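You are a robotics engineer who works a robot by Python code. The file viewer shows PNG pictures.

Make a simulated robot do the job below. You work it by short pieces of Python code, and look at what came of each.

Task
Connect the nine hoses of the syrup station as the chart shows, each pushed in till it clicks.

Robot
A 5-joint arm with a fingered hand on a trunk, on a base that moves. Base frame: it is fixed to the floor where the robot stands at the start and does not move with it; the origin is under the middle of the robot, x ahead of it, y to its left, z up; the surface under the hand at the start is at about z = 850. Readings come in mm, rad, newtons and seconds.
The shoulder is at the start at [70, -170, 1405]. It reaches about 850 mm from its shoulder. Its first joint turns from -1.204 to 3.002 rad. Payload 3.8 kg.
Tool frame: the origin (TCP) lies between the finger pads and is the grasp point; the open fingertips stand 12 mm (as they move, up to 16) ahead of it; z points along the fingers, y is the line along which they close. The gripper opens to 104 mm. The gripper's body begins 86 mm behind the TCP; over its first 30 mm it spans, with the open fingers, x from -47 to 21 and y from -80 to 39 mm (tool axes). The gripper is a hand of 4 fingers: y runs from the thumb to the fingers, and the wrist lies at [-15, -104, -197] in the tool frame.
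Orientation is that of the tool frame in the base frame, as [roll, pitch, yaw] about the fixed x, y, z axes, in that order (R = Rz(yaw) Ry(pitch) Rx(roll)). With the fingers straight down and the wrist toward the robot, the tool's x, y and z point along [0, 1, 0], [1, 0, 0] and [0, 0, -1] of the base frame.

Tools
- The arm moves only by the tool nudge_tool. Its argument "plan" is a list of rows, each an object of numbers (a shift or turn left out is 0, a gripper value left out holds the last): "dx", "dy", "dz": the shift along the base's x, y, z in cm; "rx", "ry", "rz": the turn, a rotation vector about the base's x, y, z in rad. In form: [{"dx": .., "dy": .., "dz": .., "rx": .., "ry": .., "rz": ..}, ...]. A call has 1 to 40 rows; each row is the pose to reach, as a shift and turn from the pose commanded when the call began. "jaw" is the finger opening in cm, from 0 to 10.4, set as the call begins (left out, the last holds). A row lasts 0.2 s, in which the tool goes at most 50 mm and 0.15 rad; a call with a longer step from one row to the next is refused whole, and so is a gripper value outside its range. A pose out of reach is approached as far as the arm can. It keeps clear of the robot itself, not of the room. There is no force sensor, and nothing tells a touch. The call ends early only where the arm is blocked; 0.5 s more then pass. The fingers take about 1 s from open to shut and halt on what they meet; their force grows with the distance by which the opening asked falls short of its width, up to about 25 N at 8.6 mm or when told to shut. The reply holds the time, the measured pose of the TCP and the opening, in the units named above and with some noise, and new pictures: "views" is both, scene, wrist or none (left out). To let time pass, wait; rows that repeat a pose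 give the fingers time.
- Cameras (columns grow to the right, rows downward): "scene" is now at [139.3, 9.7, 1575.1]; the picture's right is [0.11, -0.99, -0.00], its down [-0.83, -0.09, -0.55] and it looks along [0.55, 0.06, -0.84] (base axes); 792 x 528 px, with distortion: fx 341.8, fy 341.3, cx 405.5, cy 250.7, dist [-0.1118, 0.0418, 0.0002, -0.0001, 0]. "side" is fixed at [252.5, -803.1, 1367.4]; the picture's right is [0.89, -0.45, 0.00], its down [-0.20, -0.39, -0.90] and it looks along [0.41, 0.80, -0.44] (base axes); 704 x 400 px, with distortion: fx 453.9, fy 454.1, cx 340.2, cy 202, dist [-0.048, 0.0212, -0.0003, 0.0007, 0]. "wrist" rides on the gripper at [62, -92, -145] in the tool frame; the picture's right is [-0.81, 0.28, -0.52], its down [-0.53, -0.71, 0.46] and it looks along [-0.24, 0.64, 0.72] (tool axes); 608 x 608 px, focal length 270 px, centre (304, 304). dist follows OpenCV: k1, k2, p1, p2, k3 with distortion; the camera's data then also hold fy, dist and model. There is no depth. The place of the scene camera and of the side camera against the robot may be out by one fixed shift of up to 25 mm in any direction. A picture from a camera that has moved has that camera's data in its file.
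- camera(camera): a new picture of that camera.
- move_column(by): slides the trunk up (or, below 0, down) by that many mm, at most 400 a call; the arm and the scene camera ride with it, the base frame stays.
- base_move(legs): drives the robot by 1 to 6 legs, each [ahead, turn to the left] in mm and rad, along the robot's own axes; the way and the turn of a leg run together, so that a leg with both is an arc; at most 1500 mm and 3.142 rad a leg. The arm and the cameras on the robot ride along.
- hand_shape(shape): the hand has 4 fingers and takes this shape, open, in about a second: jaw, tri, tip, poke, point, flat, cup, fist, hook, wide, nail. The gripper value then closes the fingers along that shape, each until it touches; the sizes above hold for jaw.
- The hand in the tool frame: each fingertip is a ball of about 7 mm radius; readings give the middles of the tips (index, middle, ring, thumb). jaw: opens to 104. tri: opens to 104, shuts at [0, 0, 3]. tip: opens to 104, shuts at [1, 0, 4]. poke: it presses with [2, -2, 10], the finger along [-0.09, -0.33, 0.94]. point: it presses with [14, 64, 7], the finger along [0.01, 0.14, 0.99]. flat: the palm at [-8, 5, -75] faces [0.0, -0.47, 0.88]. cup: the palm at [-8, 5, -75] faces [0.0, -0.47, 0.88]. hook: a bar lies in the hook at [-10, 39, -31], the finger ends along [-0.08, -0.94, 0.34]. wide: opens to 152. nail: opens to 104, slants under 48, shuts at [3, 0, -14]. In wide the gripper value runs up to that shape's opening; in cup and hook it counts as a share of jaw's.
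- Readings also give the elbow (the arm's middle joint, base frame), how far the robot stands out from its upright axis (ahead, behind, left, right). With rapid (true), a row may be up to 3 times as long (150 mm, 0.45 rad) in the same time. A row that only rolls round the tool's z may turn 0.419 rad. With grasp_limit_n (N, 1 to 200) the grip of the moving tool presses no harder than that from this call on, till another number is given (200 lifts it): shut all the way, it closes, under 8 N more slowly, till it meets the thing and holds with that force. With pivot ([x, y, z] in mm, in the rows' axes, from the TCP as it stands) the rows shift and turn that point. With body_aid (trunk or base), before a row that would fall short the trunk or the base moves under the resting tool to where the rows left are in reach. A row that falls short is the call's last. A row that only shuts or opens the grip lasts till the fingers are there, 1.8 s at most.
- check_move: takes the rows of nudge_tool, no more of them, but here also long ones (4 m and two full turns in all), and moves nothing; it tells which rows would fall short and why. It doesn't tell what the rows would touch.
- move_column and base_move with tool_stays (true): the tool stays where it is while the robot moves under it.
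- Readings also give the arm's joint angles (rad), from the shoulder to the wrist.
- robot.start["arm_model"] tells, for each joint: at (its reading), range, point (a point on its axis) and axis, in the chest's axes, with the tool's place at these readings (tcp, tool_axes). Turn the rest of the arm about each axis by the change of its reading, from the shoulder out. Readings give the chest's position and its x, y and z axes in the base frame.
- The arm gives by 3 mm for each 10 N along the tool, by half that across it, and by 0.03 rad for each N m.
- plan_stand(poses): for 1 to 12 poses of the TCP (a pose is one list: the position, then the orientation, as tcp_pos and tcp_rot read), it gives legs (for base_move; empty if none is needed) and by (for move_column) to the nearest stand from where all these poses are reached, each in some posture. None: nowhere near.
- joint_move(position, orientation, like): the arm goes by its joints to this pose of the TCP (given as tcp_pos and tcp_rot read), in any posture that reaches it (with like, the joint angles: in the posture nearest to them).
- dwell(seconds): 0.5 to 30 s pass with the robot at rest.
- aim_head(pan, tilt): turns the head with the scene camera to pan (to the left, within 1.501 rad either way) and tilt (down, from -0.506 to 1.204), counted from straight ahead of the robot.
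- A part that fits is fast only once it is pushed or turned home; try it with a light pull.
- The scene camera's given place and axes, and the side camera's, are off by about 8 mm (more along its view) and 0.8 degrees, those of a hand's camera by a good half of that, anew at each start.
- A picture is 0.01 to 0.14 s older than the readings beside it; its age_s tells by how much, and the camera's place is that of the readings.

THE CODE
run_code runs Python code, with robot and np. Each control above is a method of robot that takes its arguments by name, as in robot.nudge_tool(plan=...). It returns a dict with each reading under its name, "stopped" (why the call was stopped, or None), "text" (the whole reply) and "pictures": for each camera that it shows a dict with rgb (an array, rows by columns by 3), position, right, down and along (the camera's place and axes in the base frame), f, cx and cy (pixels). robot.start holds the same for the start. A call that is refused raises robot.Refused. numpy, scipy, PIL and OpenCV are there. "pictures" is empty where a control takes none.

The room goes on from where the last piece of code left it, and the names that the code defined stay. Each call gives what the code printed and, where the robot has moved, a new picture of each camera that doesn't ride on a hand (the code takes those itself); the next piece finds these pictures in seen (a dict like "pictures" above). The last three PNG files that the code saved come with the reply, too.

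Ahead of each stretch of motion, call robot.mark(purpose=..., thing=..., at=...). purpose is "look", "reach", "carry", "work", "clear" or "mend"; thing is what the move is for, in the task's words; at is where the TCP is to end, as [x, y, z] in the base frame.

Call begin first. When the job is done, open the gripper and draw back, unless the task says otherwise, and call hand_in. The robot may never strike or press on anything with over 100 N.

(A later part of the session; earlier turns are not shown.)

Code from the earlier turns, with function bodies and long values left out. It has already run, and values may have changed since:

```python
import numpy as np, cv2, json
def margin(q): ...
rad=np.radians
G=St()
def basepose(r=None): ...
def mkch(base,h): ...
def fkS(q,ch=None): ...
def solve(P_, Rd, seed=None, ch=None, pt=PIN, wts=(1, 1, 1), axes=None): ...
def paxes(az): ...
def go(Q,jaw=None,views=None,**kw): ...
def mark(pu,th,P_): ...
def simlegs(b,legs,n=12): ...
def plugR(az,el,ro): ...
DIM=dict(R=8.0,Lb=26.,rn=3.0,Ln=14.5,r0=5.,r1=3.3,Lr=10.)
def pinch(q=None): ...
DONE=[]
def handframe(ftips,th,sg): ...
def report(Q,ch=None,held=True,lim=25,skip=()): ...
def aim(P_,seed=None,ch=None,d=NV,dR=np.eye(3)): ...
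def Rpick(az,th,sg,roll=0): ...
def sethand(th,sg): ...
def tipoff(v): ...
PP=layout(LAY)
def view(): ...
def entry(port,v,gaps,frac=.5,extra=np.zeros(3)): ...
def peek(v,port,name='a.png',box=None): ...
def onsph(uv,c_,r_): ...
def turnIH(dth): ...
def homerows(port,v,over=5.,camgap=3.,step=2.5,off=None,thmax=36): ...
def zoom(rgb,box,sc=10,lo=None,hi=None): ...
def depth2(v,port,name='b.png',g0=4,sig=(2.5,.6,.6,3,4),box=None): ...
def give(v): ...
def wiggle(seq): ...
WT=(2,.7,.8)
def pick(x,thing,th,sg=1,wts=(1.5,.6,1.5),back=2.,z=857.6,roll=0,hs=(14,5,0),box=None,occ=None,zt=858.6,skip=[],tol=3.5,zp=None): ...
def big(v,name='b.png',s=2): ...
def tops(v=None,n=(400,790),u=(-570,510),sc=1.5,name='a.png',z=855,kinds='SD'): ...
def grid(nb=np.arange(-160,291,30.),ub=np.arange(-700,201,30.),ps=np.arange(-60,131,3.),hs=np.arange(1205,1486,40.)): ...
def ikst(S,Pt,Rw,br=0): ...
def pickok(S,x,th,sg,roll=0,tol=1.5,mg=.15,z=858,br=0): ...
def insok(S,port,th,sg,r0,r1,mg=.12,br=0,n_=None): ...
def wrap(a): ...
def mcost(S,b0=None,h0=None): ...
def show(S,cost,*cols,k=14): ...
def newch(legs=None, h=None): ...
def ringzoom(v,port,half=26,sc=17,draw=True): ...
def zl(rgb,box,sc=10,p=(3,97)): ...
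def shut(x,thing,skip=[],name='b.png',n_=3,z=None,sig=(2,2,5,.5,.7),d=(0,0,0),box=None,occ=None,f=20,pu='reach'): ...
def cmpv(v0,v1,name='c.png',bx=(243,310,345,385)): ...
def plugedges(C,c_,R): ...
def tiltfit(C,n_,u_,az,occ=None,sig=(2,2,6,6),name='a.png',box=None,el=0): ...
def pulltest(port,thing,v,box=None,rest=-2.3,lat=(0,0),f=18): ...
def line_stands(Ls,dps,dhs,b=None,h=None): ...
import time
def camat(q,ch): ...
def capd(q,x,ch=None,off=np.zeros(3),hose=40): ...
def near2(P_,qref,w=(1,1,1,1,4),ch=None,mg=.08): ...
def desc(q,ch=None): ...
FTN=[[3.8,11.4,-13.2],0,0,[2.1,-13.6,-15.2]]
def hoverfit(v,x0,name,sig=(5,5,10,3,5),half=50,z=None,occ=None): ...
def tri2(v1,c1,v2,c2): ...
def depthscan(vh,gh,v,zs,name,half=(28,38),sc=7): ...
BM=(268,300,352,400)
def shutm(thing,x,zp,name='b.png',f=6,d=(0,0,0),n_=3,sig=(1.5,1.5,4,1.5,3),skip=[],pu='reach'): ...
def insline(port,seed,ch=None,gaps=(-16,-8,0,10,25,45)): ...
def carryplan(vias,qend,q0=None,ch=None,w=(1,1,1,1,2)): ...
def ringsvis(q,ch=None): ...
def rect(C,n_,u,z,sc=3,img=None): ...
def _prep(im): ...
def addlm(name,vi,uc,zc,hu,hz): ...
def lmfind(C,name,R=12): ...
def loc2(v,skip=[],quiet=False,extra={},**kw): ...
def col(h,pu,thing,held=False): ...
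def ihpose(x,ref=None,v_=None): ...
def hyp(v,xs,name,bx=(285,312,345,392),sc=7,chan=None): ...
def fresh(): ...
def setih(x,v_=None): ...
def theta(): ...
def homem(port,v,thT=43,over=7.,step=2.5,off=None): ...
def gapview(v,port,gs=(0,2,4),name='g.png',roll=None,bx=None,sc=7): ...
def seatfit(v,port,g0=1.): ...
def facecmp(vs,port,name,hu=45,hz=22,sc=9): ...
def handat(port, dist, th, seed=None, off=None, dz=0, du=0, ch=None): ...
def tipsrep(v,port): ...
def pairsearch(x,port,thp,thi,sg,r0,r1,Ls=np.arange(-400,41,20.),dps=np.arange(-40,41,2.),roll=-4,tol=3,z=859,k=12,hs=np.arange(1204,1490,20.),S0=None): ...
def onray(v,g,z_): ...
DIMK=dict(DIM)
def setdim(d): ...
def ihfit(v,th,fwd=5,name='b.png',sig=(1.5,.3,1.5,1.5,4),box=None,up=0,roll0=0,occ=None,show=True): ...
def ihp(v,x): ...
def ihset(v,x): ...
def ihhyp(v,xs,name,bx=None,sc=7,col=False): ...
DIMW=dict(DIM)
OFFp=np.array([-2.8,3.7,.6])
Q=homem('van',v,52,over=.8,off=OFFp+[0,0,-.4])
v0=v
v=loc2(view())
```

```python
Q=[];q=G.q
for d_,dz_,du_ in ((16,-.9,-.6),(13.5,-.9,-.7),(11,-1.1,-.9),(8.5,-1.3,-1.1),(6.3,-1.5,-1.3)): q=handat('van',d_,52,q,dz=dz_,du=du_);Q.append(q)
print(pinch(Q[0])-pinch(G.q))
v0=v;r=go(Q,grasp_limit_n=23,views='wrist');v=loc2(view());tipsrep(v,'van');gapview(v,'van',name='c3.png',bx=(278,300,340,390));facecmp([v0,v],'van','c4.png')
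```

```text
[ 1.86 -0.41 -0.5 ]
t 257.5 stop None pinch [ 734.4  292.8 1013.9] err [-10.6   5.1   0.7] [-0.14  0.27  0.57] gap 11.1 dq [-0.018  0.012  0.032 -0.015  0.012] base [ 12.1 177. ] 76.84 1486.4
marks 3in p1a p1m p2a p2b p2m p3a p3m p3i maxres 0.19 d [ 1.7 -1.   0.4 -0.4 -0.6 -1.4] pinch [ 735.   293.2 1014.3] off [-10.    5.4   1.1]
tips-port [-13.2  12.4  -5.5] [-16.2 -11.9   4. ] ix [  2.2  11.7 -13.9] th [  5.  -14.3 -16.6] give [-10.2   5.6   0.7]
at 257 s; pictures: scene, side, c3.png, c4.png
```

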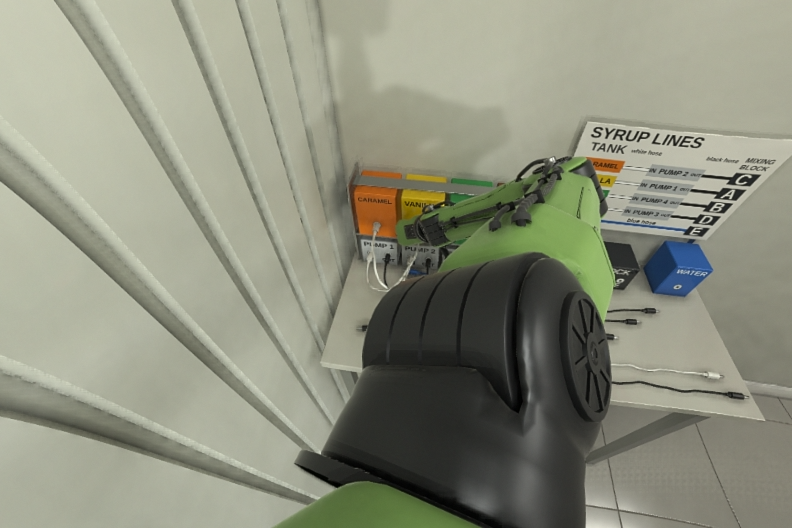

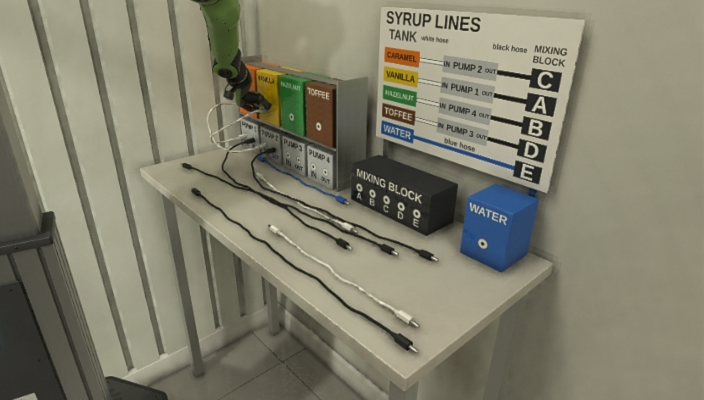

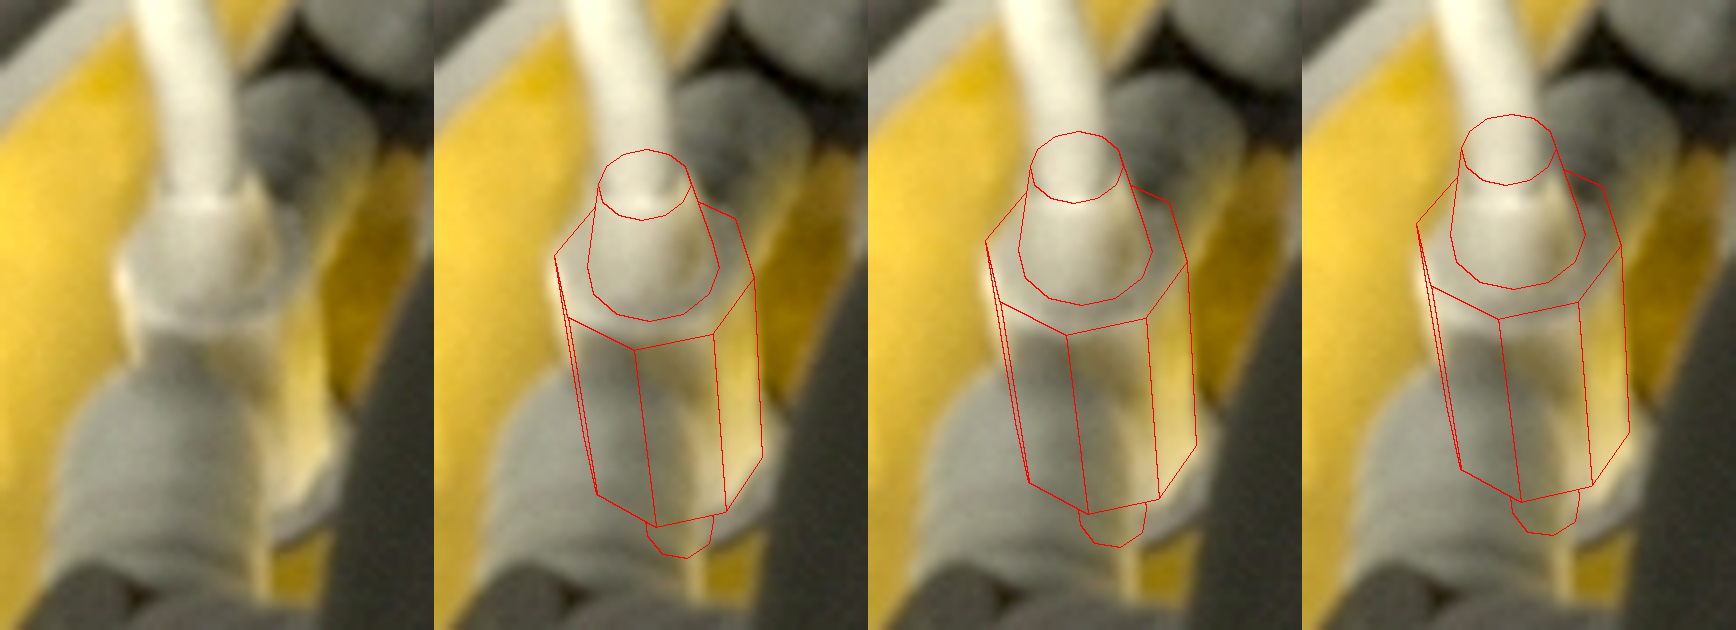

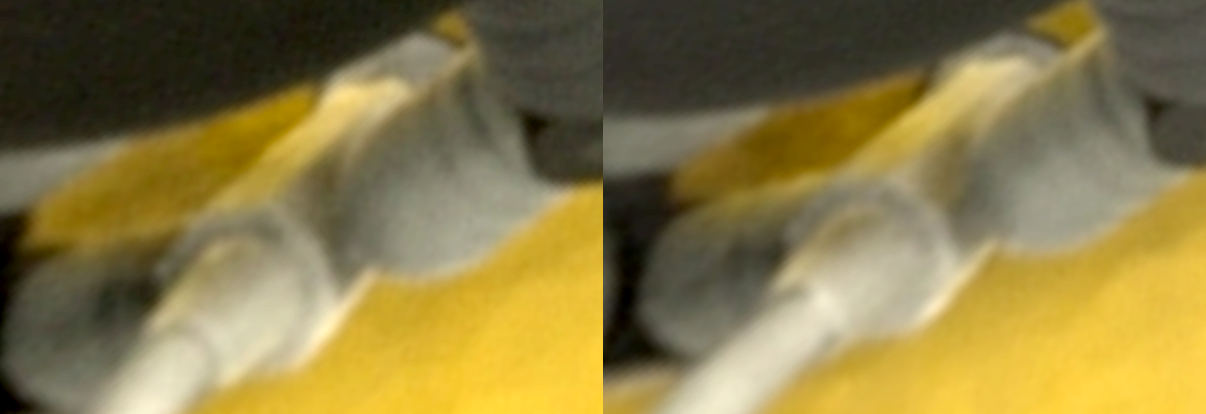

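```python
Q=[];q=G.q
for d_,dz_,du_ in ((11,-1.1,-.9),(15.5,-.7,-.4),(19.5,-.2,0)): q=handat('van',d_,52,q,dz=dz_,du=du_);Q.append(q)
mark('work','white hose at VANILLA: light pull',fkS(Q[-1])[0]);v0=v;r=go(Q,grasp_limit_n=18,views='wrist');v=loc2(view());tipsrep(v,'van');gapview(v,'van',name='c5.png',bx=(278,300,340,390));facecmp([v0,v],'van','c6.png')
```

```text
t 258.5 stop None pinch [ 730.4  289.4 1014.5] err [-1.4  0.3 -0. ] [-0.23  0.23 -0.02] gap 9.2 dq [-0.016  0.017  0.011 -0.004  0.021] base [ 12.1 177. ] 76.84 1486.4
marks 3in p1a p1b p1m p2a p2b p2m p3a p3m p3i maxres 0.17 d [ 1.8 -0.1  0.6  0.7 -0.5 -0.7] pinch [ 732.2  290.5 1014.7] off [0.4 1.4 0.2]
tips-port [-17.2   9.6  -8.7] [-16.1 -12.5   6.3] ix [  5.3  13.  -13.1] th [  1.4 -13.3 -15.6] give [-1.1  1.2  0.6]
at 258 s; pictures: scene, side, c5.png, c6.png
```

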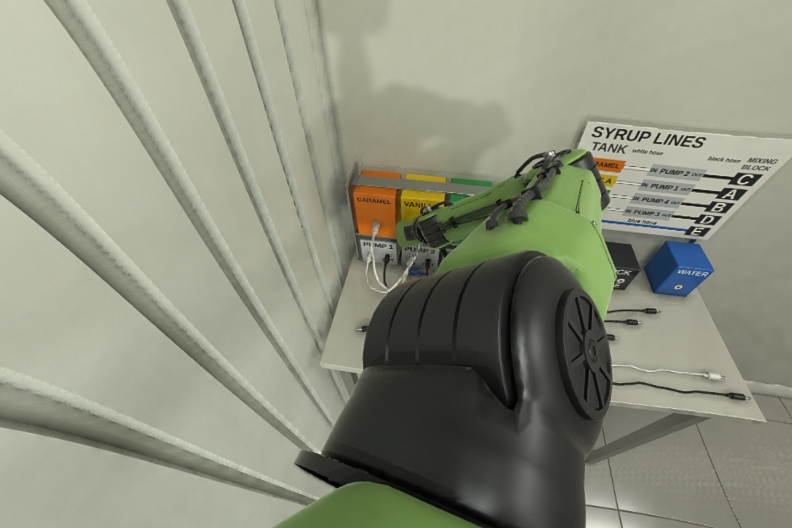

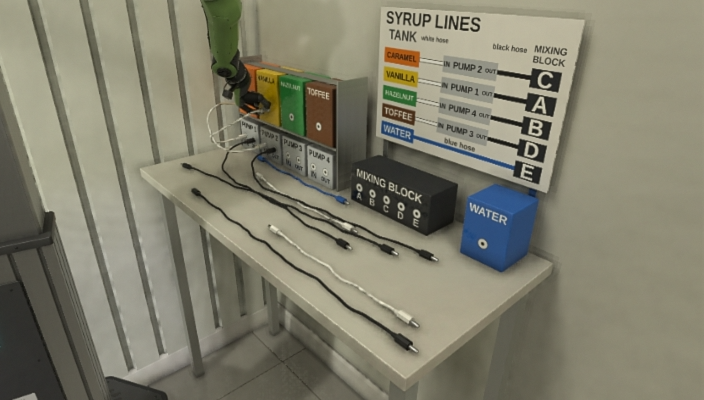

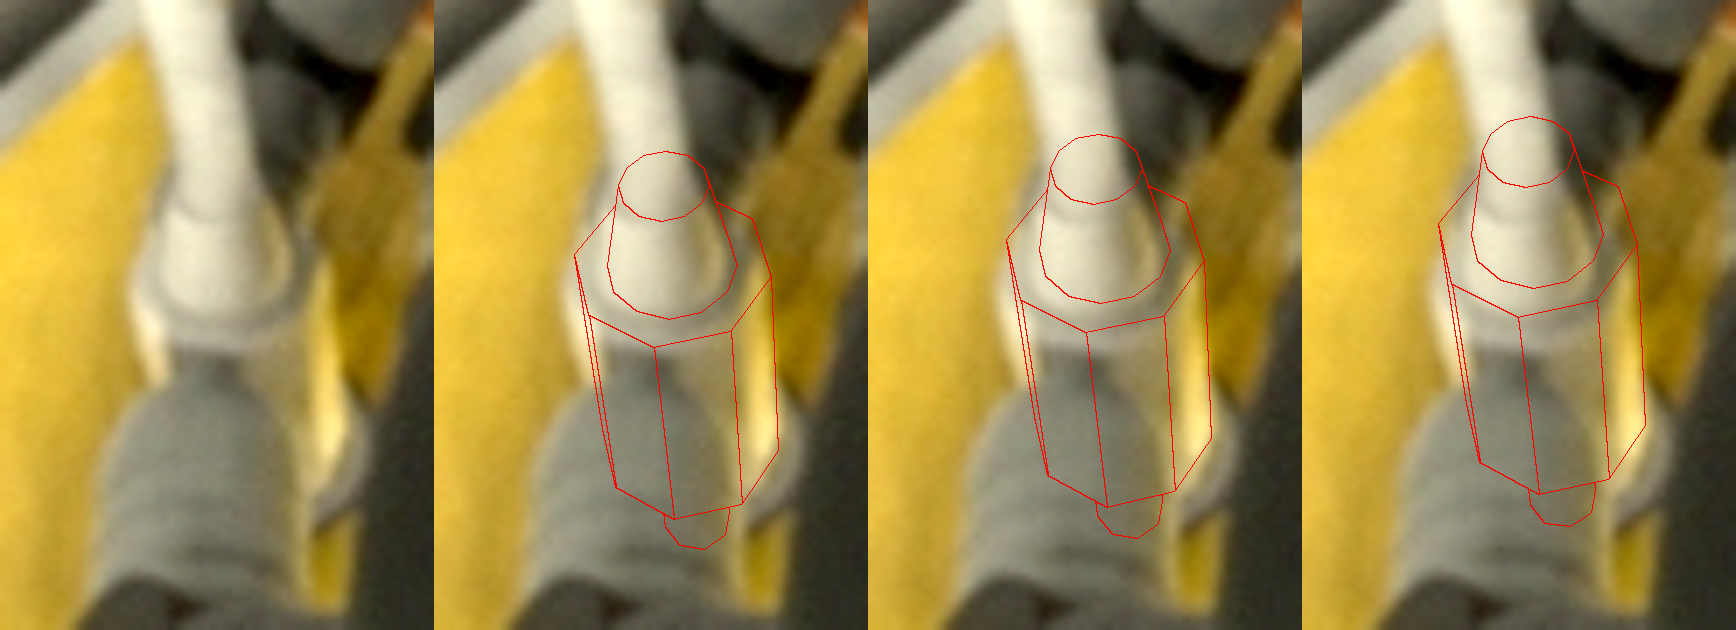

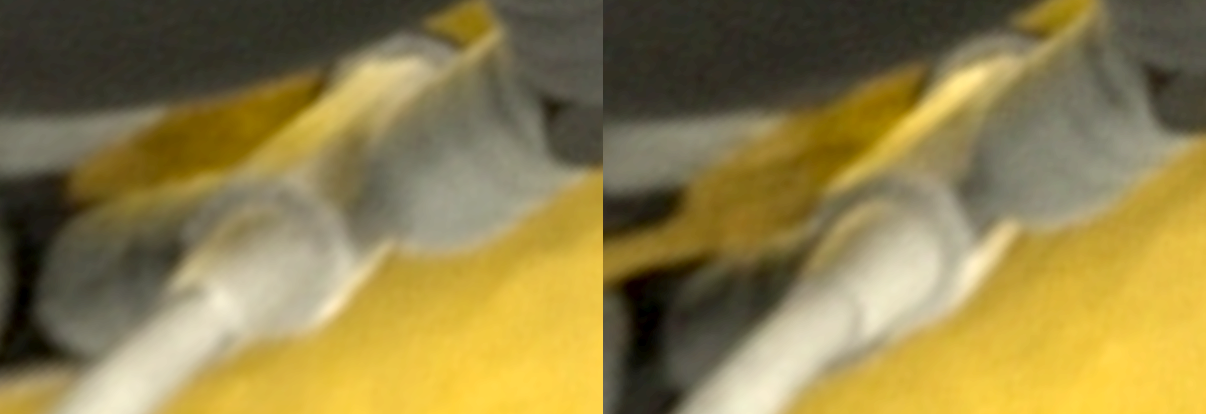

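```python
DONE.append('van')
S=grid(nb=np.arange(-160,291,30.),ub=np.arange(-700,201,30.),ps=np.arange(-30,131,4.),hs=np.arange(1245,1486,40.));print(len(S))
TASK={}
def addtask(nm,x,port,sg,thp,thi,r0,r1,roll=None):
    roll=(-4 if sg<0 else 0) if roll is None else roll
    ok,q,res=pickok(S,np.array(x,float),thp,sg,roll=roll,tol=3.5);ok2,ro,qi=insok(S,port,thi,sg,r0,r1,mg=.2)
    nh=7;B=S[::nh];a=ok.reshape(-1,nh);c=ok2.reshape(-1,nh);both_=a.any(1)&c.any(1);TASK[nm]=(a,c,both_)
    print(nm,'pick bases',a.any(1).sum(),'ins',c.any(1).sum(),'both',both_.sum(),'same h',(a&c).any(1).sum())
    if both_.any():
        Bb=B[both_];print('   n',np.percentile(Bb[:,0],(0,50,100)),'u',np.percentile(Bb[:,1],(0,50,100)),'psi',np.degrees(np.percentile(Bb[:,2],(0,50,100))).round())
t0=time.time()
addtask('K1R-C',(684,-385,-85),'C',-1,44,48,-40,30)
addtask('K3R-D',(640,-312,-87),'D',-1,44,48,12,40)
addtask('W1L-3in',(641,190,88),'3in',1,28,33,30,50)
print(time.time()-t0)
```

```text
142352
K1R-C pick bases 2621 ins 3625 both 1026 same h 765
   n [-100.   50.  290.] u [-700. -400.  200.] psi [ 22.  82. 118.]
K3R-D pick bases 2358 ins 354 both 0 same h 0
W1L-3in pick bases 2259 ins 324 both 174 same h 129
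   n [-70.  20. 230.] u [-100.   80.  200.] psi [26. 42. 62.]
6.986999988555908
at 258 s; pictures: none, as the robot has not moved
```

```python
B0=S[::7]
pairsearch(np.array([684,-385,-85.]),'C',44,48,-1,-45,30,k=10,Ls=np.arange(-500,41,20.),dps=np.arange(-60,41,3.))
print();pairsearch(np.array([641,190,88.]),'3in',28,33,1,30,50,roll=0,k=8,Ls=np.arange(-500,41,20.),dps=np.arange(-70,41,3.))
for nm in ('K1R-C','W1L-3in'):
    m=TASK[nm][2];print(nm)
    for ub in range(200,-401,-60):
        print('%5d'%ub,' '.join(('%3d-%3d'%tuple(np.degrees(B0[k][:,2])[[0,-1]].round()) if k.any() else '   .   ') for nb in range(-100,291,60) for k in [m&(np.abs(B0[:,0]-nb)<1)&(np.abs(B0[:,1]-ub)<1)]))
```

```text
n  12 u  177 psi  41 cost 364 | pick h 1244 res -2.0 [-0.87  1.35  0.83 -0.26  1.33] | ins h 1244 roll -19 [-0.77  1.45  0.76  0.78  0.18]
n   8 u  158 psi  44 cost 392 | pick h 1264 res -1.5 [-0.83  1.28  0.81 -0.28  1.29] | ins h 1264 roll -19 [-0.77  1.39  0.75  0.75  0.16]
n -15 u   60 psi  50 cost 440 | pick h 1304 res -2.3 [-0.76  1.2   0.94 -0.51  1.25] | ins h 1304 roll -18 [-0.72  1.33  0.89  0.53  0.16]
n  -2 u  119 psi  44 cost 441 | pick h 1264 res -2.7 [-0.9   1.35  0.97 -0.42  1.38] | ins h 1264 roll -14 [-0.9   1.49  0.9   0.61  0.26]
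n   8 u  158 psi  41 cost 456 | pick h 1244 res -2.0 [-0.95  1.4   0.92 -0.33  1.42] | ins h 1264 roll -26 [-0.9   1.53  0.93  0.53  0.19]
n   3 u  138 psi  44 cost 747 | pick h 1264 res -1.9 [-0.87  1.32  0.89 -0.35  1.35] | ins h 1244 roll  -9 [-0.76  1.41  0.73  0.86  0.25]
n  -2 u  119 psi  41 cost 778 | pick h 1344 res  0.2 [-0.12  0.99  0.5  -0.24  0.56] | ins h 1264 roll -27 [-0.84  1.54  1.04  0.42  0.19]
n -11 u   80 psi  44 cost 798 | pick h 1324 res -0.9 [-0.4   1.08  0.82 -0.46  0.85] | ins h 1264 roll -14 [-0.87  1.52  1.01  0.49  0.29]
n -70 u -174 psi  74 cost 807 | pick h 1404 res  1.1 [-0.3   0.89  0.44 -0.55  1.04] | ins h 1364 roll -15 [-0.57  1.13  0.73  0.33  0.21]
n -20 u   41 psi  47 cost 808 | pick h 1324 res -1.3 [-0.49  1.1   0.91 -0.56  0.95] | ins h 1284 roll -28 [-0.82  1.5   1.12  0.27  0.23]
14 bases

n   8 u  158 psi  49 cost 272 | pick h 1484 res -2.0 [-0.03  0.49  0.93 -0.18  1.36] | ins h 1484 roll  34 [ 0.62  0.42  0.31 -0.81  2.59]
n   3 u  138 psi  49 cost 301 | pick h 1464 res -2.1 [-0.03  0.5   1.04 -0.29  1.36] | ins h 1464 roll  35 [ 0.59  0.42  0.47 -0.94  2.6 ]
n  -2 u  119 psi  49 cost 330 | pick h 1444 res -2.2 [-0.03  0.5   1.12 -0.38  1.36] | ins h 1444 roll  35 [ 0.6   0.41  0.55 -1.02  2.6 ]
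n  -6 u   99 psi  49 cost 347 | pick h 1444 res -1.8 [ 0.03  0.47  1.09 -0.39  1.32] | ins h 1444 roll  37 [ 0.75  0.37  0.29 -0.9   2.57]
n -11 u   80 psi  52 cost 351 | pick h 1424 res -1.5 [-0.01  0.51  1.18 -0.47  1.4 ] | ins h 1424 roll  35 [ 0.66  0.42  0.51 -1.06  2.62]
n  -2 u  119 psi  46 cost 357 | pick h 1444 res -3.0 [ 0.03  0.45  1.1  -0.39  1.27] | ins h 1444 roll  38 [ 0.68  0.35  0.44 -0.97  2.55]
n -11 u   80 psi  49 cost 376 | pick h 1424 res -2.0 [ 0.05  0.46  1.16 -0.48  1.31] | ins h 1424 roll  38 [ 0.75  0.36  0.37 -0.99  2.58]
n -15 u   60 psi  52 cost 382 | pick h 1404 res -1.8 [ 0.02  0.51  1.24 -0.56  1.39] | ins h 1404 roll  36 [ 0.7   0.4   0.52 -1.11  2.62]
83 bases
K1R-C
  200    .       .       .     30- 30  22- 22    .       .   
  140    .       .       .       .       .       .       .   
   80    .       .       .       .       .       .       .   
   20    .       .       .       .       .       .       .   
  -40    .       .     58- 58  46- 46  30- 30    .       .   
 -100    .       .     50- 66  42- 50  34- 42    .       .   
 -160    .     66- 74  46- 74  42- 62  42- 50    .       .   
 -220    .     58- 78  46- 78  46- 70  50- 62    .       .   
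 -280    .     58- 86  54- 86  54- 78  54- 70    .       .   
 -340  74- 74  58- 90  58- 98  58- 90  66- 82    .       .   
 -400  74- 74  66- 86  66- 98  70-102  78- 94  86- 86    .   
W1L-3in
  200    .       .     46- 46  38- 42  30- 38  26- 34    .   
  140    .       .     42- 46  30- 42  34- 38    .       .   
   80    .     30- 50  34- 50  38- 46  42- 42    .       .   
   20    .     38- 54  42- 50    .       .       .       .   
  -40    .     46- 62  46- 50    .       .       .       .   
 -100    .     62- 62    .       .       .       .       .   
 -160    .       .       .       .       .       .       .   
 -220    .       .       .       .       .       .       .   
 -280    .       .       .       .       .       .       .   
 -340    .       .       .       .       .       .       .   
 -400    .       .       .       .       .       .       .
at 258 s; pictures: none, as the robot has not moved
```

```python
def arcbases(Ls,ts,pre=(0,)):
    b_,h_=basepose();out=[];lg=[]
    for p_ in pre:
        for L in Ls:
            for t in ts:
                legs=([[p_,0]] if p_ else [])+[[L,rad(t)]];out.append(np.r_[simlegs(b_,legs,n=1)[-1],0]);lg.append(legs)
    return np.array(out),lg
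def evalbases(B,tasks,hs=np.arange(1204,1490,20.)):
    B=np.array(B);S_=np.repeat(B,len(hs),0);S_[:,3]=np.tile(hs,len(B));out={}
    for nm,(x,port,sg,thp,thi,r0,r1) in tasks.items():
        a=c=None
        if x is not None: ok,q,res=pickok(S_,np.array(x,float),thp,sg,roll=-3 if sg<0 else 0,tol=4);a=ok.reshape(len(B),-1)
        if port: ok2,ro,qi=insok(S_,port,thi,sg,r0,r1,mg=.15);c=ok2.reshape(len(B),-1)
        out[nm]=(a,c)
    return out,hs
def showb(B,out,hs,idx,lg=None):
    rg=lambda m:('%d-%d'%(hs[m][0],hs[m][-1]) if m.any() else '-') if m is not None else ''
    for i in idx: print('n%4.0f u%5.0f psi%4.0f'%(B[i,0],B[i,1],np.degrees(B[i,2])),np.round(lg[i],2).tolist() if lg else '',' | '.join('%s %s > %s'%(k,rg(a[i] if a is not None else None),rg(c[i] if c is not None else None)) for k,(a,c) in out.items()))
TK={'C':((684,-385,-85),'C',-1,44,48,-45,30),'3in':((641,190,88),'3in',1,28,33,30,50),'3out':((524,402,97),'3out',1,28,33,25,50),'4in':((506,-91,90),'4in',1,28,33,5,50)}
B,lg=arcbases(np.arange(-300,1,20.),np.arange(-40,-9,2.),pre=(0,-60,-120,-180,-240))
out,hs=evalbases(B,TK)
sc=sum((a.any(1)&c.any(1))*w for (a,c),w in zip(out.values(),(4,4,1,1)))+sum(.2*(a.any(1).astype(float)+c.any(1)) for a,c in out.values())
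L=np.array([sum(abs(l[0]) for l in g_)+40*len(g_) for g_ in lg]);idx=np.argsort(-sc+L/1000)[:14];showb(B,out,hs,idx,lg)
```

```text
n -14 u  124 psi  51 [[-60.0, -0.45]] C 1264-1304 > 1304-1304 | 3in 1424-1484 > 1424-1444 | 3out 1204-1224 > 1424-1444 | 4in - > 1284-1464
n -13 u  123 psi  53 [[-60.0, -0.42]] C 1284-1304 > 1304-1304 | 3in 1384-1484 > 1444-1444 | 3out 1204-1244 > 1464-1464 | 4in - > 1284-1444
n -17 u  125 psi  45 [[-60.0, -0.56]] C 1244-1324 > 1264-1264 | 3in 1484-1484 > 1264-1424 | 3out - > 1304-1444 | 4in 1484-1484 > 1264-1444
n -35 u   90 psi  47 [[-100.0, -0.52]] C 1284-1324 > 1244-1244 | 3in 1444-1484 > 1224-1384 | 3out - > 1244-1424 | 4in 1484-1484 > 1244-1424
n  -2 u  119 psi  41 [[-60.0, 0.0], [0.0, -0.63]] C 1264-1344 > 1264-1264 | 3in 1444-1484 > 1244-1444 | 3out - > 1264-1464 | 4in 1464-1484 > 1264-1464
n  -2 u  119 psi  43 [[-60.0, 0.0], [0.0, -0.59]] C 1264-1344 > 1264-1264 | 3in 1444-1484 > 1244-1424 | 3out - > 1264-1464 | 4in 1484-1484 > 1284-1484
n -11 u  101 psi  45 [[-60.0, 0.0], [-20.0, -0.56]] C 1264-1344 > 1264-1264 | 3in 1424-1484 > 1244-1444 | 3out - > 1264-1444 | 4in 1484-1484 > 1264-1444
n -12 u  102 psi  41 [[-60.0, 0.0], [-20.0, -0.63]] C 1284-1344 > 1204-1204 | 3in 1444-1484 > 1244-1424 | 3out - > 1244-1444 | 4in 1444-1484 > 1264-1464
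n -21 u   84 psi  43 [[-60.0, 0.0], [-40.0, -0.59]] C 1284-1344 > 1244-1244 | 3in 1424-1484 > 1224-1404 | 3out - > 1244-1424 | 4in 1444-1484 > 1264-1444
n -21 u   84 psi  45 [[-60.0, 0.0], [-40.0, -0.56]] C 1284-1344 > 1244-1244 | 3in 1404-1484 > 1224-1424 | 3out - > 1244-1424 | 4in 1464-1484 > 1264-1444
n -15 u   60 psi  43 [[-120.0, 0.0], [0.0, -0.59]] C 1284-1344 > 1244-1244 | 3in 1364-1484 > 1224-1404 | 3out - > 1224-1424 | 4in 1444-1484 > 1244-1444
n -40 u   50 psi  45 [[-60.0, 0.0], [-80.0, -0.56]] C 1304-1344 > 1224-1224 | 3in 1384-1464 > 1204-1364 | 3out - > 1224-1384 | 4in 1444-1484 > 1224-1404
n -39 u   49 psi  47 [[-60.0, 0.0], [-80.0, -0.52]] C 1304-1364 > 1224-1224 | 3in 1384-1464 > 1204-1364 | 3out - > 1224-1384 | 4in 1464-1484 > 1244-1424
n -32 u   88 psi  51 [[-100.0, -0.45]] C 1264-1324 > 1284-1284 | 3in 1424-1484 > 1344-1404 | 3out - > 1364-1424 | 4in - > 1284-1444
at 258 s; pictures: none, as the robot has not moved
```

```python
def instab(port,ch,sg,seed,ths=(38,50),gaps=(-22,0,14)):
    sv=(G.c,G.Rp,G.tip,G.ax,G.sg);s=''
    for th in ths:
        sethand(th,sg);q=np.array(seed,float);s+=' th%d:'%th
        for gp_ in gaps:
            q,ro,e=aim(PP[port]-[gp_,0,0],q,ch);s+=' %4.0f%s'%(ro,'' if e<.2 else '(%.1f)'%e)
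    G.c,G.Rp,G.tip,G.ax,G.sg=sv;return s+' '+str(q.round(2))
for bb in ((-14,124,51),(-15,60,50),(-15,60,54),(-29,2,56)):
    for hh in (1284,1304,1324,1344):
        ch=mkch(np.array([bb[0],bb[1],rad(bb[2])]),hh);q,e,d=solve(np.array([684,-380,858.]),Rpick(-85,44,-1,-3),np.array([-.76,1.2,.94,-.5,1.25]),ch,axes=paxes(rad(-85)),wts=WT)
        print(bb,hh,'pick err',e.round(1),instab('C',ch,-1,[-0.72,1.33,0.89,0.53,0.16]))
```

```text
(-14, 124, 51) 1284 pick err [0.1 0.2 0.4]  th38:   29   12    4 th50:   14    2   -3 [-0.47  1.15  0.32  1.18  0.13]
(-14, 124, 51) 1304 pick err [0.1 0.2 0.2]  th38:   38(6.5)   22   11 th50:   27    9    2 [-0.53  1.15  0.41  1.06  0.08]
(-14, 124, 51) 1324 pick err [0. 0. 0.]  th38:   29(18.9)   39(5.5)   24 th50:   32(7.2)   18    8 [-0.59  1.15  0.53  0.89  0.02]
(-14, 124, 51) 1344 pick err [-0.6 -0.2 -1.3]  th38:   23(27.1)   26(15.9)   28(8.7) th50:   29(14.7)   30(3.8)   18 [-0.69  1.18  0.71  0.64 -0.04]
(-15, 60, 50) 1284 pick err [0.4 0.2 2.1]  th38:   18   -2  -11 th50:   -2  -15  -21 [-0.27  1.08  0.3   1.3   0.24]
(-15, 60, 50) 1304 pick err [0.3 0.7 1. ]  th38:   35(3.5)   10   -2 th50:   11   -8  -15 [-0.35  1.08  0.41  1.17  0.17]
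(-15, 60, 50) 1324 pick err [-0.1 -0.2 -0.2]  th38:   16(18.2)   35(4.2)   12 th50:   18(6.0)    2   -8 [-0.43  1.09  0.54  1.01  0.11]
(-15, 60, 50) 1344 pick err [-0.4 -1.8 -0.9]  th38:    9(25.7)   13(15.0)   16(8.0) th50:   15(13.0)   18(2.5)    2 [-0.53  1.12  0.71  0.77  0.03]
(-15, 60, 54) 1284 pick err [ 0.2 -0.1  1. ]  th38:    6   -7  -13 th50:   -6  -15  -19 [-0.26  1.07  0.12  1.39  0.22]
(-15, 60, 54) 1304 pick err [0.1 0.1 0.5]  th38:   20   -0   -8 th50:    1  -10  -15 [-0.31  1.06  0.21  1.29  0.17]
(-15, 60, 54) 1324 pick err [-0.1 -0.4 -0.5]  th38:   25(8.3)   11   -0 th50:   11   -4  -10 [-0.37  1.05  0.31  1.17  0.11]
(-15, 60, 54) 1344 pick err [-0.4 -1.6 -1.3]  th38:   16(16.8)   20(5.8)   13 th50:   21(4.3)    4   -4 [-0.44  1.05  0.42  1.03  0.06]
(-29, 2, 56) 1284 pick err [1.  2.6 4.3]  th38:    0  -15  -22 th50:  -15  -24  -28 [-0.13  1.03  0.06  1.44  0.28]
(-29, 2, 56) 1304 pick err [0.7 0.8 3.3]  th38:   23   -8  -16 th50:   -8  -19  -24 [-0.18  1.02  0.15  1.34  0.22]
(-29, 2, 56) 1324 pick err [0.4 1.  1.3]  th38:   13(9.9)    6   -8 th50:    3  -13  -19 [-0.25  1.01  0.25  1.23  0.17]
(-29, 2, 56) 1344 pick err [-0.1 -0.3 -0.3]  th38:    7(17.2)   11(6.7)   11 th50:   12(4.3)   -5  -13 [-0.32  1.01  0.37  1.08  0.11]
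at 258 s; pictures: none, as the robot has not moved
```

```python
def rollroot(S,port,th,sg,gp_,rs,mg=.15):
    m_,F=handframe(FTN,rad(th),sg);tip=m_+32*F[:,0];out=np.full(len(S),np.nan);qq=np.zeros((len(S),5));prev=None
    for ro in rs:
        Rw=plugR(0,0,rad(ro))@F.T;q,res,ok=ikst(S,PP[port]-[gp_,0,0]-Rw@tip,Rw,0);ok=ok&(margin(q)>mg)
        if prev is not None:
            h_=ok&prev[2]&(res*prev[1]<=0)&np.isnan(out)&(np.abs(res-prev[1])<25);t=prev[1][h_]/(prev[1][h_]-res[h_]);out[h_]=prev[3]+t*(ro-prev[3]);qq[h_]=q[h_]
        prev=(q,res,ok,ro)
    return out*sg,qq      # thumb-up positive
def insq(S,port,sg,lo,hi,ths=None,var=14):
    ths=ths or ((38,50) if sg<0 else (27,36));rs=np.arange(lo-12,hi+13,8.)*sg
    ra,qa=rollroot(S,port,ths[1],sg,-18,rs);ok=(ra>=lo)&(ra<=hi);i=np.nonzero(ok)[0];R=np.full((len(S),3),np.nan);R[:,0]=ra
    R[i,1]=rollroot(S[i],port,ths[0],sg,0,rs)[0];R[i,2]=rollroot(S[i],port,ths[0],sg,25,rs)[0]
    ok&=~np.isnan(R).any(1);ok[ok]=np.ptp(R[ok],axis=1)<=var
    return ok,R,qa
HS=np.arange(1204,1490,20.)
def expand(B): S_=np.repeat(B,len(HS),0);S_[:,3]=np.tile(HS,len(B));return S_
BG=grid(nb=np.arange(-130,291,30.),ub=np.arange(-700,201,30.),ps=np.arange(10,131,4.),hs=np.array([0.]));SG=expand(BG);print(len(SG))
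TQ={}
def task(nm,x,port,sg,lo,hi,thp=None,var=14,tol=3.5):
    thp=thp or (44 if sg<0 else 28)
    a=pickok(SG,np.array(x,float),thp,sg,roll=-3 if sg<0 else 0,tol=tol)[0].reshape(len(BG),-1) if x is not None else None
    c=insq(SG,port,sg,lo,hi,var=var)[0].reshape(len(BG),-1) if port else None;TQ[nm]=(a,c)
def tmap(m,title=''):
    print(title,'cols n=',list(range(-130,291,60)))
    for ub in range(200,-701,-60):
        l=[('%3d-%3d'%tuple(np.degrees(BG[k][:,2])[[0,-1]].round()) if k.any() else '   .   ') for nb in range(-130,291,60) for k in [m&(np.abs(BG[:,0]-nb-15)<16)&(np.abs(BG[:,1]-ub+15)<16)]]
        if any(s.strip()!='.' for s in l): print('%5d'%ub,' '.join(l))
t0=time.time();task('C',(684,-385,-85),'C',-1,-20,40);task('3in',(641,190,88),'3in',1,30,50);print(time.time()-t0)
for nm in TQ: a,c=TQ[nm];tmap(a.any(1)&c.any(1),nm)
```

```text
216225
7.491286516189575
C cols n= [-130, -70, -10, 50, 110, 170, 230, 290]
  200    .       .       .     34- 38  26- 26    .       .       .   
  140    .       .     42- 46  38- 30    .       .       .       .   
   80    .       .     42- 46  42- 42    .       .       .       .   
   20    .       .     50- 50    .       .       .       .       .   
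  -40    .       .     62- 62  58- 54    .       .       .       .   
 -100    .     70- 70  62- 58  50- 50  42- 42  34- 34    .       .   
 -160    .     66- 78  58- 74  50- 66  42- 50  42- 46    .       .   
 -220    .     74- 90  54- 82  46- 70  46- 58  54- 54    .       .   
 -280    .     70- 86  54- 90  54- 78  58- 74  70- 70    .       .   
 -340    .     66- 90  58- 98  62- 90  70- 82  78- 78    .       .   
 -400    .     70- 90  66- 98  70-102  74- 94  86- 90    .       .   
 -460  78- 82  74- 94  70- 98  74-102  82-106  90-106  98-114    .   
 -520  86- 86  82- 94  78-102  82-106  90-106  94-110 102-114 110-118
 -580    .     86- 98  82- 98  86-110  94-106  98-110 106-114 114-114
 -640    .     94-102  90-106  94-106  98-110 102-110 106-114 114-118
 -700    .     94-102  94-106  94-110  98-114 106-118 110-118 114-118
3in cols n= [-130, -70, -10, 50, 110, 170, 230, 290]
  200    .       .     50- 50  38- 46  30- 42  30- 34  30- 30    .   
  140    .     54- 54  42- 54  30- 46  34- 42  38- 38    .       .   
   80    .     38- 54  38- 54  38- 46  42- 42    .       .       .   
   20    .     46- 62  42- 58  46- 46  46- 46    .       .       .   
  -40  62- 70  54- 66  50- 62  50- 50    .       .       .       .   
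 -100    .     62- 70  58- 54    .       .       .       .       .   
 -160    .     62- 82    .       .       .       .       .       .
at 258 s; pictures: none, as the robot has not moved
```

```python
task('3out',(524,402,97),'3out',1,27,55);task('4in',(506,-91,90),'4in',1,8,55);task('4out',(462,212,90),'4out',1,27,55)
task('haz',(600,-195,-88),'haz',-1,-30,45);task('tof',(620,-75,-88),'tof',-1,-30,45)
def rg(m): return '%d-%d'%(HS[m][0],HS[m][-1]) if m.any() else '-'
m=np.ones(len(BG),bool)
for nm in ('C','3in'): m&=TQ[nm][0].any(1)&TQ[nm][1].any(1)
cost=mcost(np.c_[BG[:,:3],np.full(len(BG),1486)])
for i in sorted(np.nonzero(m)[0],key=lambda i:cost[i])[:22]:
    print('n%4.0f u%5.0f psi%3.0f c%4.0f'%(BG[i,0],BG[i,1],np.degrees(BG[i,2]),cost[i]),' | '.join('%s %s>%s'%(k,rg(a[i]),rg(c[i])) for k,(a,c) in TQ.items()))
for nm in ('3out','4in','4out','haz','tof'): a,c=TQ[nm];tmap(a.any(1)&c.any(1),nm)
```

```text
n -10 u   80 psi 46 c 360 C 1284-1364>1264-1264 | 3in 1404-1484>1264-1444 | 3out ->1284-1464 | 4in ->1304-1464 | 4out ->1464-1464 | haz 1304-1304>- | tof 1204-1224>-
n -10 u   80 psi 42 c 387 C 1284-1344>1224-1224 | 3in 1404-1484>1244-1424 | 3out ->1264-1444 | 4in 1464-1484>1284-1464 | 4out ->1404-1464 | haz 1284-1284>- | tof ->-
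n -40 u -130 psi 70 c 449 C 1364-1404>1384-1384 | 3in 1304-1384>1204-1224 | 3out ->1224-1264 | 4in ->1264-1324 | 4out ->- | haz 1344-1364>1264-1364 | tof 1244-1264>1404-1444
n  20 u  110 psi 46 c 601 C 1304-1324>1304-1304 | 3in 1384-1484>1304-1484 | 3out ->1324-1484 | 4in ->1324-1484 | 4out ->- | haz 1304-1304>1324-1324 | tof 1244-1244>-
n  20 u   80 psi 46 c 602 C 1304-1324>1304-1304 | 3in 1344-1484>1304-1484 | 3out ->1304-1484 | 4in ->1324-1484 | 4out ->1464-1484 | haz 1304-1304>1264-1264 | tof 1204-1224>-
n  20 u   20 psi 50 c 609 C 1324-1344>1324-1324 | 3in 1284-1404>1284-1444 | 3out ->1304-1484 | 4in ->1324-1484 | 4out ->1444-1484 | haz 1284-1304>1224-1224 | tof ->1384-1384
n  20 u   50 psi 46 c 616 C 1304-1324>1304-1304 | 3in 1304-1484>1264-1464 | 3out ->1304-1484 | 4in ->1304-1484 | 4out ->1424-1484 | haz 1284-1284>- | tof ->-
n  20 u  110 psi 42 c 629 C 1284-1344>1264-1264 | 3in 1404-1484>1284-1484 | 3out ->1304-1484 | 4in ->1324-1484 | 4out ->1464-1484 | haz 1284-1304>- | tof 1204-1224>-
n  20 u   80 psi 42 c 630 C 1284-1324>1244-1264 | 3in 1344-1484>1264-1464 | 3out ->1304-1484 | 4in ->1304-1484 | 4out ->1404-1484 | haz 1284-1284>- | tof ->-
n  20 u  140 psi 46 c 646 C 1284-1344>1304-1304 | 3in 1404-1484>1324-1484 | 3out ->1364-1484 | 4in ->1324-1484 | 4out ->- | haz 1324-1324>- | tof 1264-1284>-
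n  20 u  140 psi 42 c 674 C 1264-1344>1264-1264 | 3in 1444-1484>1284-1484 | 3out ->1304-1484 | 4in 1484-1484>1304-1484 | 4out ->1484-1484 | haz 1304-1304>- | tof 1244-1244>-
n  50 u   80 psi 42 c 869 C 1304-1304>1304-1304 | 3in 1304-1484>1284-1484 | 3out ->1324-1484 | 4in ->1324-1484 | 4out ->1404-1484 | haz 1284-1284>- | tof ->-
n  50 u  110 psi 38 c 984 C 1284-1304>1264-1264 | 3in 1344-1484>1284-1484 | 3out ->1304-1484 | 4in 1484-1484>1324-1484 | 4out ->1404-1484 | haz 1264-1264>- | tof ->-
n  50 u  170 psi 38 c1026 C 1284-1364>1264-1264 | 3in 1464-1484>1304-1484 | 3out ->1304-1484 | 4in 1484-1484>1324-1484 | 4out ->1484-1484 | haz ->- | tof 1224-1244>-
n  50 u  140 psi 38 c1186 C 1284-1324>1244-1284 | 3in 1404-1484>1304-1484 | 3out ->1324-1484 | 4in 1484-1484>1324-1484 | 4out ->1444-1484 | haz 1284-1284>- | tof 1204-1204>-
n  80 u  110 psi 34 c1252 C 1284-1284>1284-1284 | 3in 1304-1484>1284-1404 | 3out ->1304-1484 | 4in 1464-1484>1304-1484 | 4out ->1324-1484 | haz 1244-1244>1384-1484 | tof ->-
n  80 u  140 psi 30 c1262 C 1264-1304>1224-1224 | 3in 1384-1484>1284-1424 | 3out ->1304-1484 | 4in 1424-1484>1304-1484 | 4out ->1324-1484 | haz 1244-1244>1444-1484 | tof ->-
3out cols n= [-130, -70, -10, 50, 110, 170, 230, 290]
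  200  38- 46  18- 46  42- 46  22- 22    .       .       .       .   
  140  42- 50  46- 50  54- 54    .       .       .       .       .   
   80  50- 54  54- 54    .       .       .       .       .       .   
   20  54- 62  62- 62    .       .       .       .       .       .   
  -40  70- 66    .       .       .       .       .       .       .   
4in cols n= [-130, -70, -10, 50, 110, 170, 230, 290]
  200  30- 54  26- 50  22- 42  10- 34  10- 30  10- 26  10- 22  10- 22
  140  38- 58  30- 46  22- 42  18- 34  10- 30  10- 26  10- 26  18- 22
   80  38- 54  34- 46  30- 38  22- 34  18- 30  22- 26  26- 26  26- 26
   20  46- 54  38- 46  34- 42  30- 34  30- 30  30- 30    .       .   
  -40  62- 54  42- 46  38- 42  34- 34  34- 34    .       .       .   
 -100  54- 54  38- 46  38- 42  42- 38    .       .       .       .   
 -160    .     50- 54  46- 46    .       .       .       .       .   
 -220    .     62- 62  54- 54    .       .       .       .       .   
 -280    .     70- 70  58- 66    .       .       .       .       .   
4out cols n= [-130, -70, -10, 50, 110, 170, 230, 290]
  200  34- 34  10- 34  10- 34  14- 30  18- 30  18- 30  22- 30  22- 30
  140  34- 38  10- 38  10- 38  14- 26  22- 26  22- 26    .       .   
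   80  38- 46  42- 46  14- 18    .       .       .       .       .   
   20  46- 50  46- 50    .       .       .       .       .       .   
  -40  54- 54    .       .       .       .       .       .       .   
 -100  62- 62    .       .       .       .       .       .       .   
haz cols n= [-130, -70, -10, 50, 110, 170, 230, 290]
  200    .       .       .     18- 18  18- 18    .       .       .   
  140    .     78- 70  30- 26  26- 30  26- 22    .       .       .   
   80    .     38- 78  34- 50  34- 38  34- 38    .       .       .   
   20  42- 42  42- 82  42- 70  42- 50  50- 46    .       .       .   
  -40  54- 86  50- 90  50- 86  54- 66  58- 58    .       .       .   
 -100  74- 90  54- 98  58- 90  66- 90  78- 78    .       .       .   
 -160  82- 90  66- 98  66- 98  74- 98  86- 98  98-102    .       .   
 -220  86- 90  82- 98  74-102  82-102  90-102  98-106 110-110    .   
 -280  90- 90  90-102  82-102  86-102  94-110 102-110 114-118    .   
 -340    .     98-102  86-102  90-106  98-110 106-114 114-118 122-122
 -400    .     98-102  94-106  94-106 102-110 106-114 114-118    .   
 -460    .       .    102-114 102-110 106-110 110-114 114-118 122-122
 -520    .       .       .    110-114 106-118 114-118 118-118 122-122
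 -580    .       .       .       .    114-118 118-122 118-122 122-122
 -640    .       .       .       .       .       .    126-126 130-126
tof cols n= [-130, -70, -10, 50, 110, 170, 230, 290]
  200    .       .       .     46- 46  42- 42    .       .       .   
  140    .       .     62- 58  50- 50  46- 46    .       .       .   
   80    .     66- 70  58- 62  50- 58  54- 54    .       .       .   
   20    .     78- 70  58- 66  62- 62    .       .       .       .   
  -40    .     70- 78  62- 70  70- 70    .       .       .       .   
 -100  90- 90  66- 82  74- 78  78- 78    .       .       .       .   
 -160  86- 86  74- 90  78- 86  86- 86    .       .       .       .   
 -220  78- 90  82- 98  86- 90  90- 90    .       .       .       .   
 -280  86- 90  86-102  90- 98  94- 98  98- 98    .       .       .   
 -340  90- 90  94-102  94-106  98-102 102-106 106-106    .       .   
 -400    .    102-106  98-110 102-110 106-110 110-114 114-118 118-118
 -460    .    110-110 106-110 106-114 110-118 114-118 118-118 122-122
 -520    .       .    110-114 114-118 114-118 118-122 122-126 122-126
 -580    .       .       .    118-122 122-122 122-126 126-126 130-130
 -640    .       .       .       .    126-126    .    130-130 130-130
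at 258 s; pictures: none, as the robot has not moved
```

```python
b,h=basepose()
for legs in ([[-100,0],[0,rad(-31)]],[[-150,0],[55,rad(-31)]],[[-175,0],[85,rad(-31)]],[[-175,0],[85,rad(-33)]],[[-200,0],[100,rad(-30)]]):
    bb=simlegs(b,legs)[-1];print(np.round(legs,2).tolist(),bb[:2].round(),np.degrees(bb[2]).round(1))
    for hh in (1264,1284,1304):
        ch=mkch(bb,hh);q,e,d=solve(np.array([684,-380,858.]),Rpick(-85,44,-1,-3),np.array([-.76,1.2,.94,-.5,1.25]),ch,axes=paxes(rad(-85)),wts=WT)
        print('  ',hh,'pick',q.round(2),e.round(1),instab('C',ch,-1,[-0.72,1.33,0.89,0.53,0.16]))
```

```text
[[-100.0, 0.0], [0.0, -0.54]] [-11.  80.] 45.8
   1264 pick [-1.1   1.45  1.1  -0.5   1.62] [ 0.3 -0.7  2.4]  th38:   17   -0   -9 th50:    1  -15  -22 [-0.3   1.12  0.42  1.26  0.27]
   1284 pick [-0.8   1.27  1.03 -0.53  1.26] [0.5 1.1 2. ]  th38:   32   11   -1 th50:   17   -7  -15 [-0.38  1.13  0.54  1.12  0.2 ]
   1304 pick [-0.62  1.17  0.94 -0.51  1.08] [0.2 0.9 0.7]  th38:   36(11.7)   31   12 th50:   21(7.9)    5   -7 [-0.47  1.16  0.67  0.94  0.13]
[[-150.0, 0.0], [55.0, -0.54]] [ 4. 79.] 45.8
   1264 pick [-1.13  1.45  1.18 -0.67  1.6 ] [0.6 4.5 1.1]  th38:    5  -10  -18 th50:  -11  -23  -29 [-0.22  1.08  0.31  1.4   0.31]
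   1284 pick [-0.94  1.32  1.1  -0.56  1.42] [0.2 0.2 1. ]  th38:   18   -1  -10 th50:   -1  -16  -23 [-0.29  1.08  0.41  1.28  0.24]
   1304 pick [-0.74  1.21  1.02 -0.55  1.21] [0.  0.1 0.1]  th38:   35(2.3)   11   -1 th50:   16   -8  -16 [-0.38  1.09  0.53  1.13  0.16]
[[-175.0, 0.0], [85.0, -0.54]] [13. 80.] 45.8
   1264 pick [-1.13  1.44  1.22 -0.74  1.58] [0.7 6.9 0.3]  th38:   -1  -14  -21 th50:  -15  -26  -32 [-0.18  1.06  0.25  1.46  0.32]
   1284 pick [-1.01  1.36  1.14 -0.58  1.51] [0.  0.  0.2]  th38:   10   -7  -15 th50:   -7  -20  -26 [-0.26  1.06  0.35  1.35  0.25]
   1304 pick [-0.81  1.23  1.06 -0.56  1.28] [-0.1 -0.3 -0.5]  th38:   30    3   -7 th50:    4  -12  -20 [-0.34  1.06  0.46  1.22  0.18]
[[-175.0, 0.0], [85.0, -0.58]] [14. 79.] 43.8
   1264 pick [-1.13  1.48  1.23 -0.7   1.6 ] [0.6 4.5 0.9]  th38:    4  -12  -20 th50:  -13  -26  -33 [-0.19  1.06  0.34  1.41  0.32]
   1284 pick [-0.93  1.34  1.16 -0.6   1.4 ] [0.2 0.2 0.7]  th38:   17   -2  -12 th50:   -2  -18  -26 [-0.28  1.07  0.45  1.28  0.25]
   1304 pick [-0.73  1.21  1.08 -0.58  1.19] [-0.1 -0.2 -0.2]  th38:   35(1.7)   11   -2 th50:   22   -9  -18 [-0.37  1.08  0.58  1.12  0.17]
[[-200.0, 0.0], [100.0, -0.52]] [13. 69.] 46.8
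   1264 pick [-1.13  1.43  1.25 -0.81  1.56] [1.  8.9 0.4]  th38:   -6  -19  -26 th50:  -20  -30  -35 [-0.14  1.04  0.17  1.52  0.34]
   1284 pick [-1.09  1.39  1.17 -0.61  1.6 ] [ 0.  -0.   0.3]  th38:    4  -12  -19 th50:  -13  -24  -29 [-0.21  1.03  0.27  1.42  0.27]
   1304 pick [-0.86  1.24  1.1  -0.6   1.34] [-0.1 -0.2 -0.5]  th38:   21   -2  -12 th50:   -3  -17  -23 [-0.28  1.04  0.38  1.29  0.2 ]
at 258 s; pictures: none, as the robot has not moved
```

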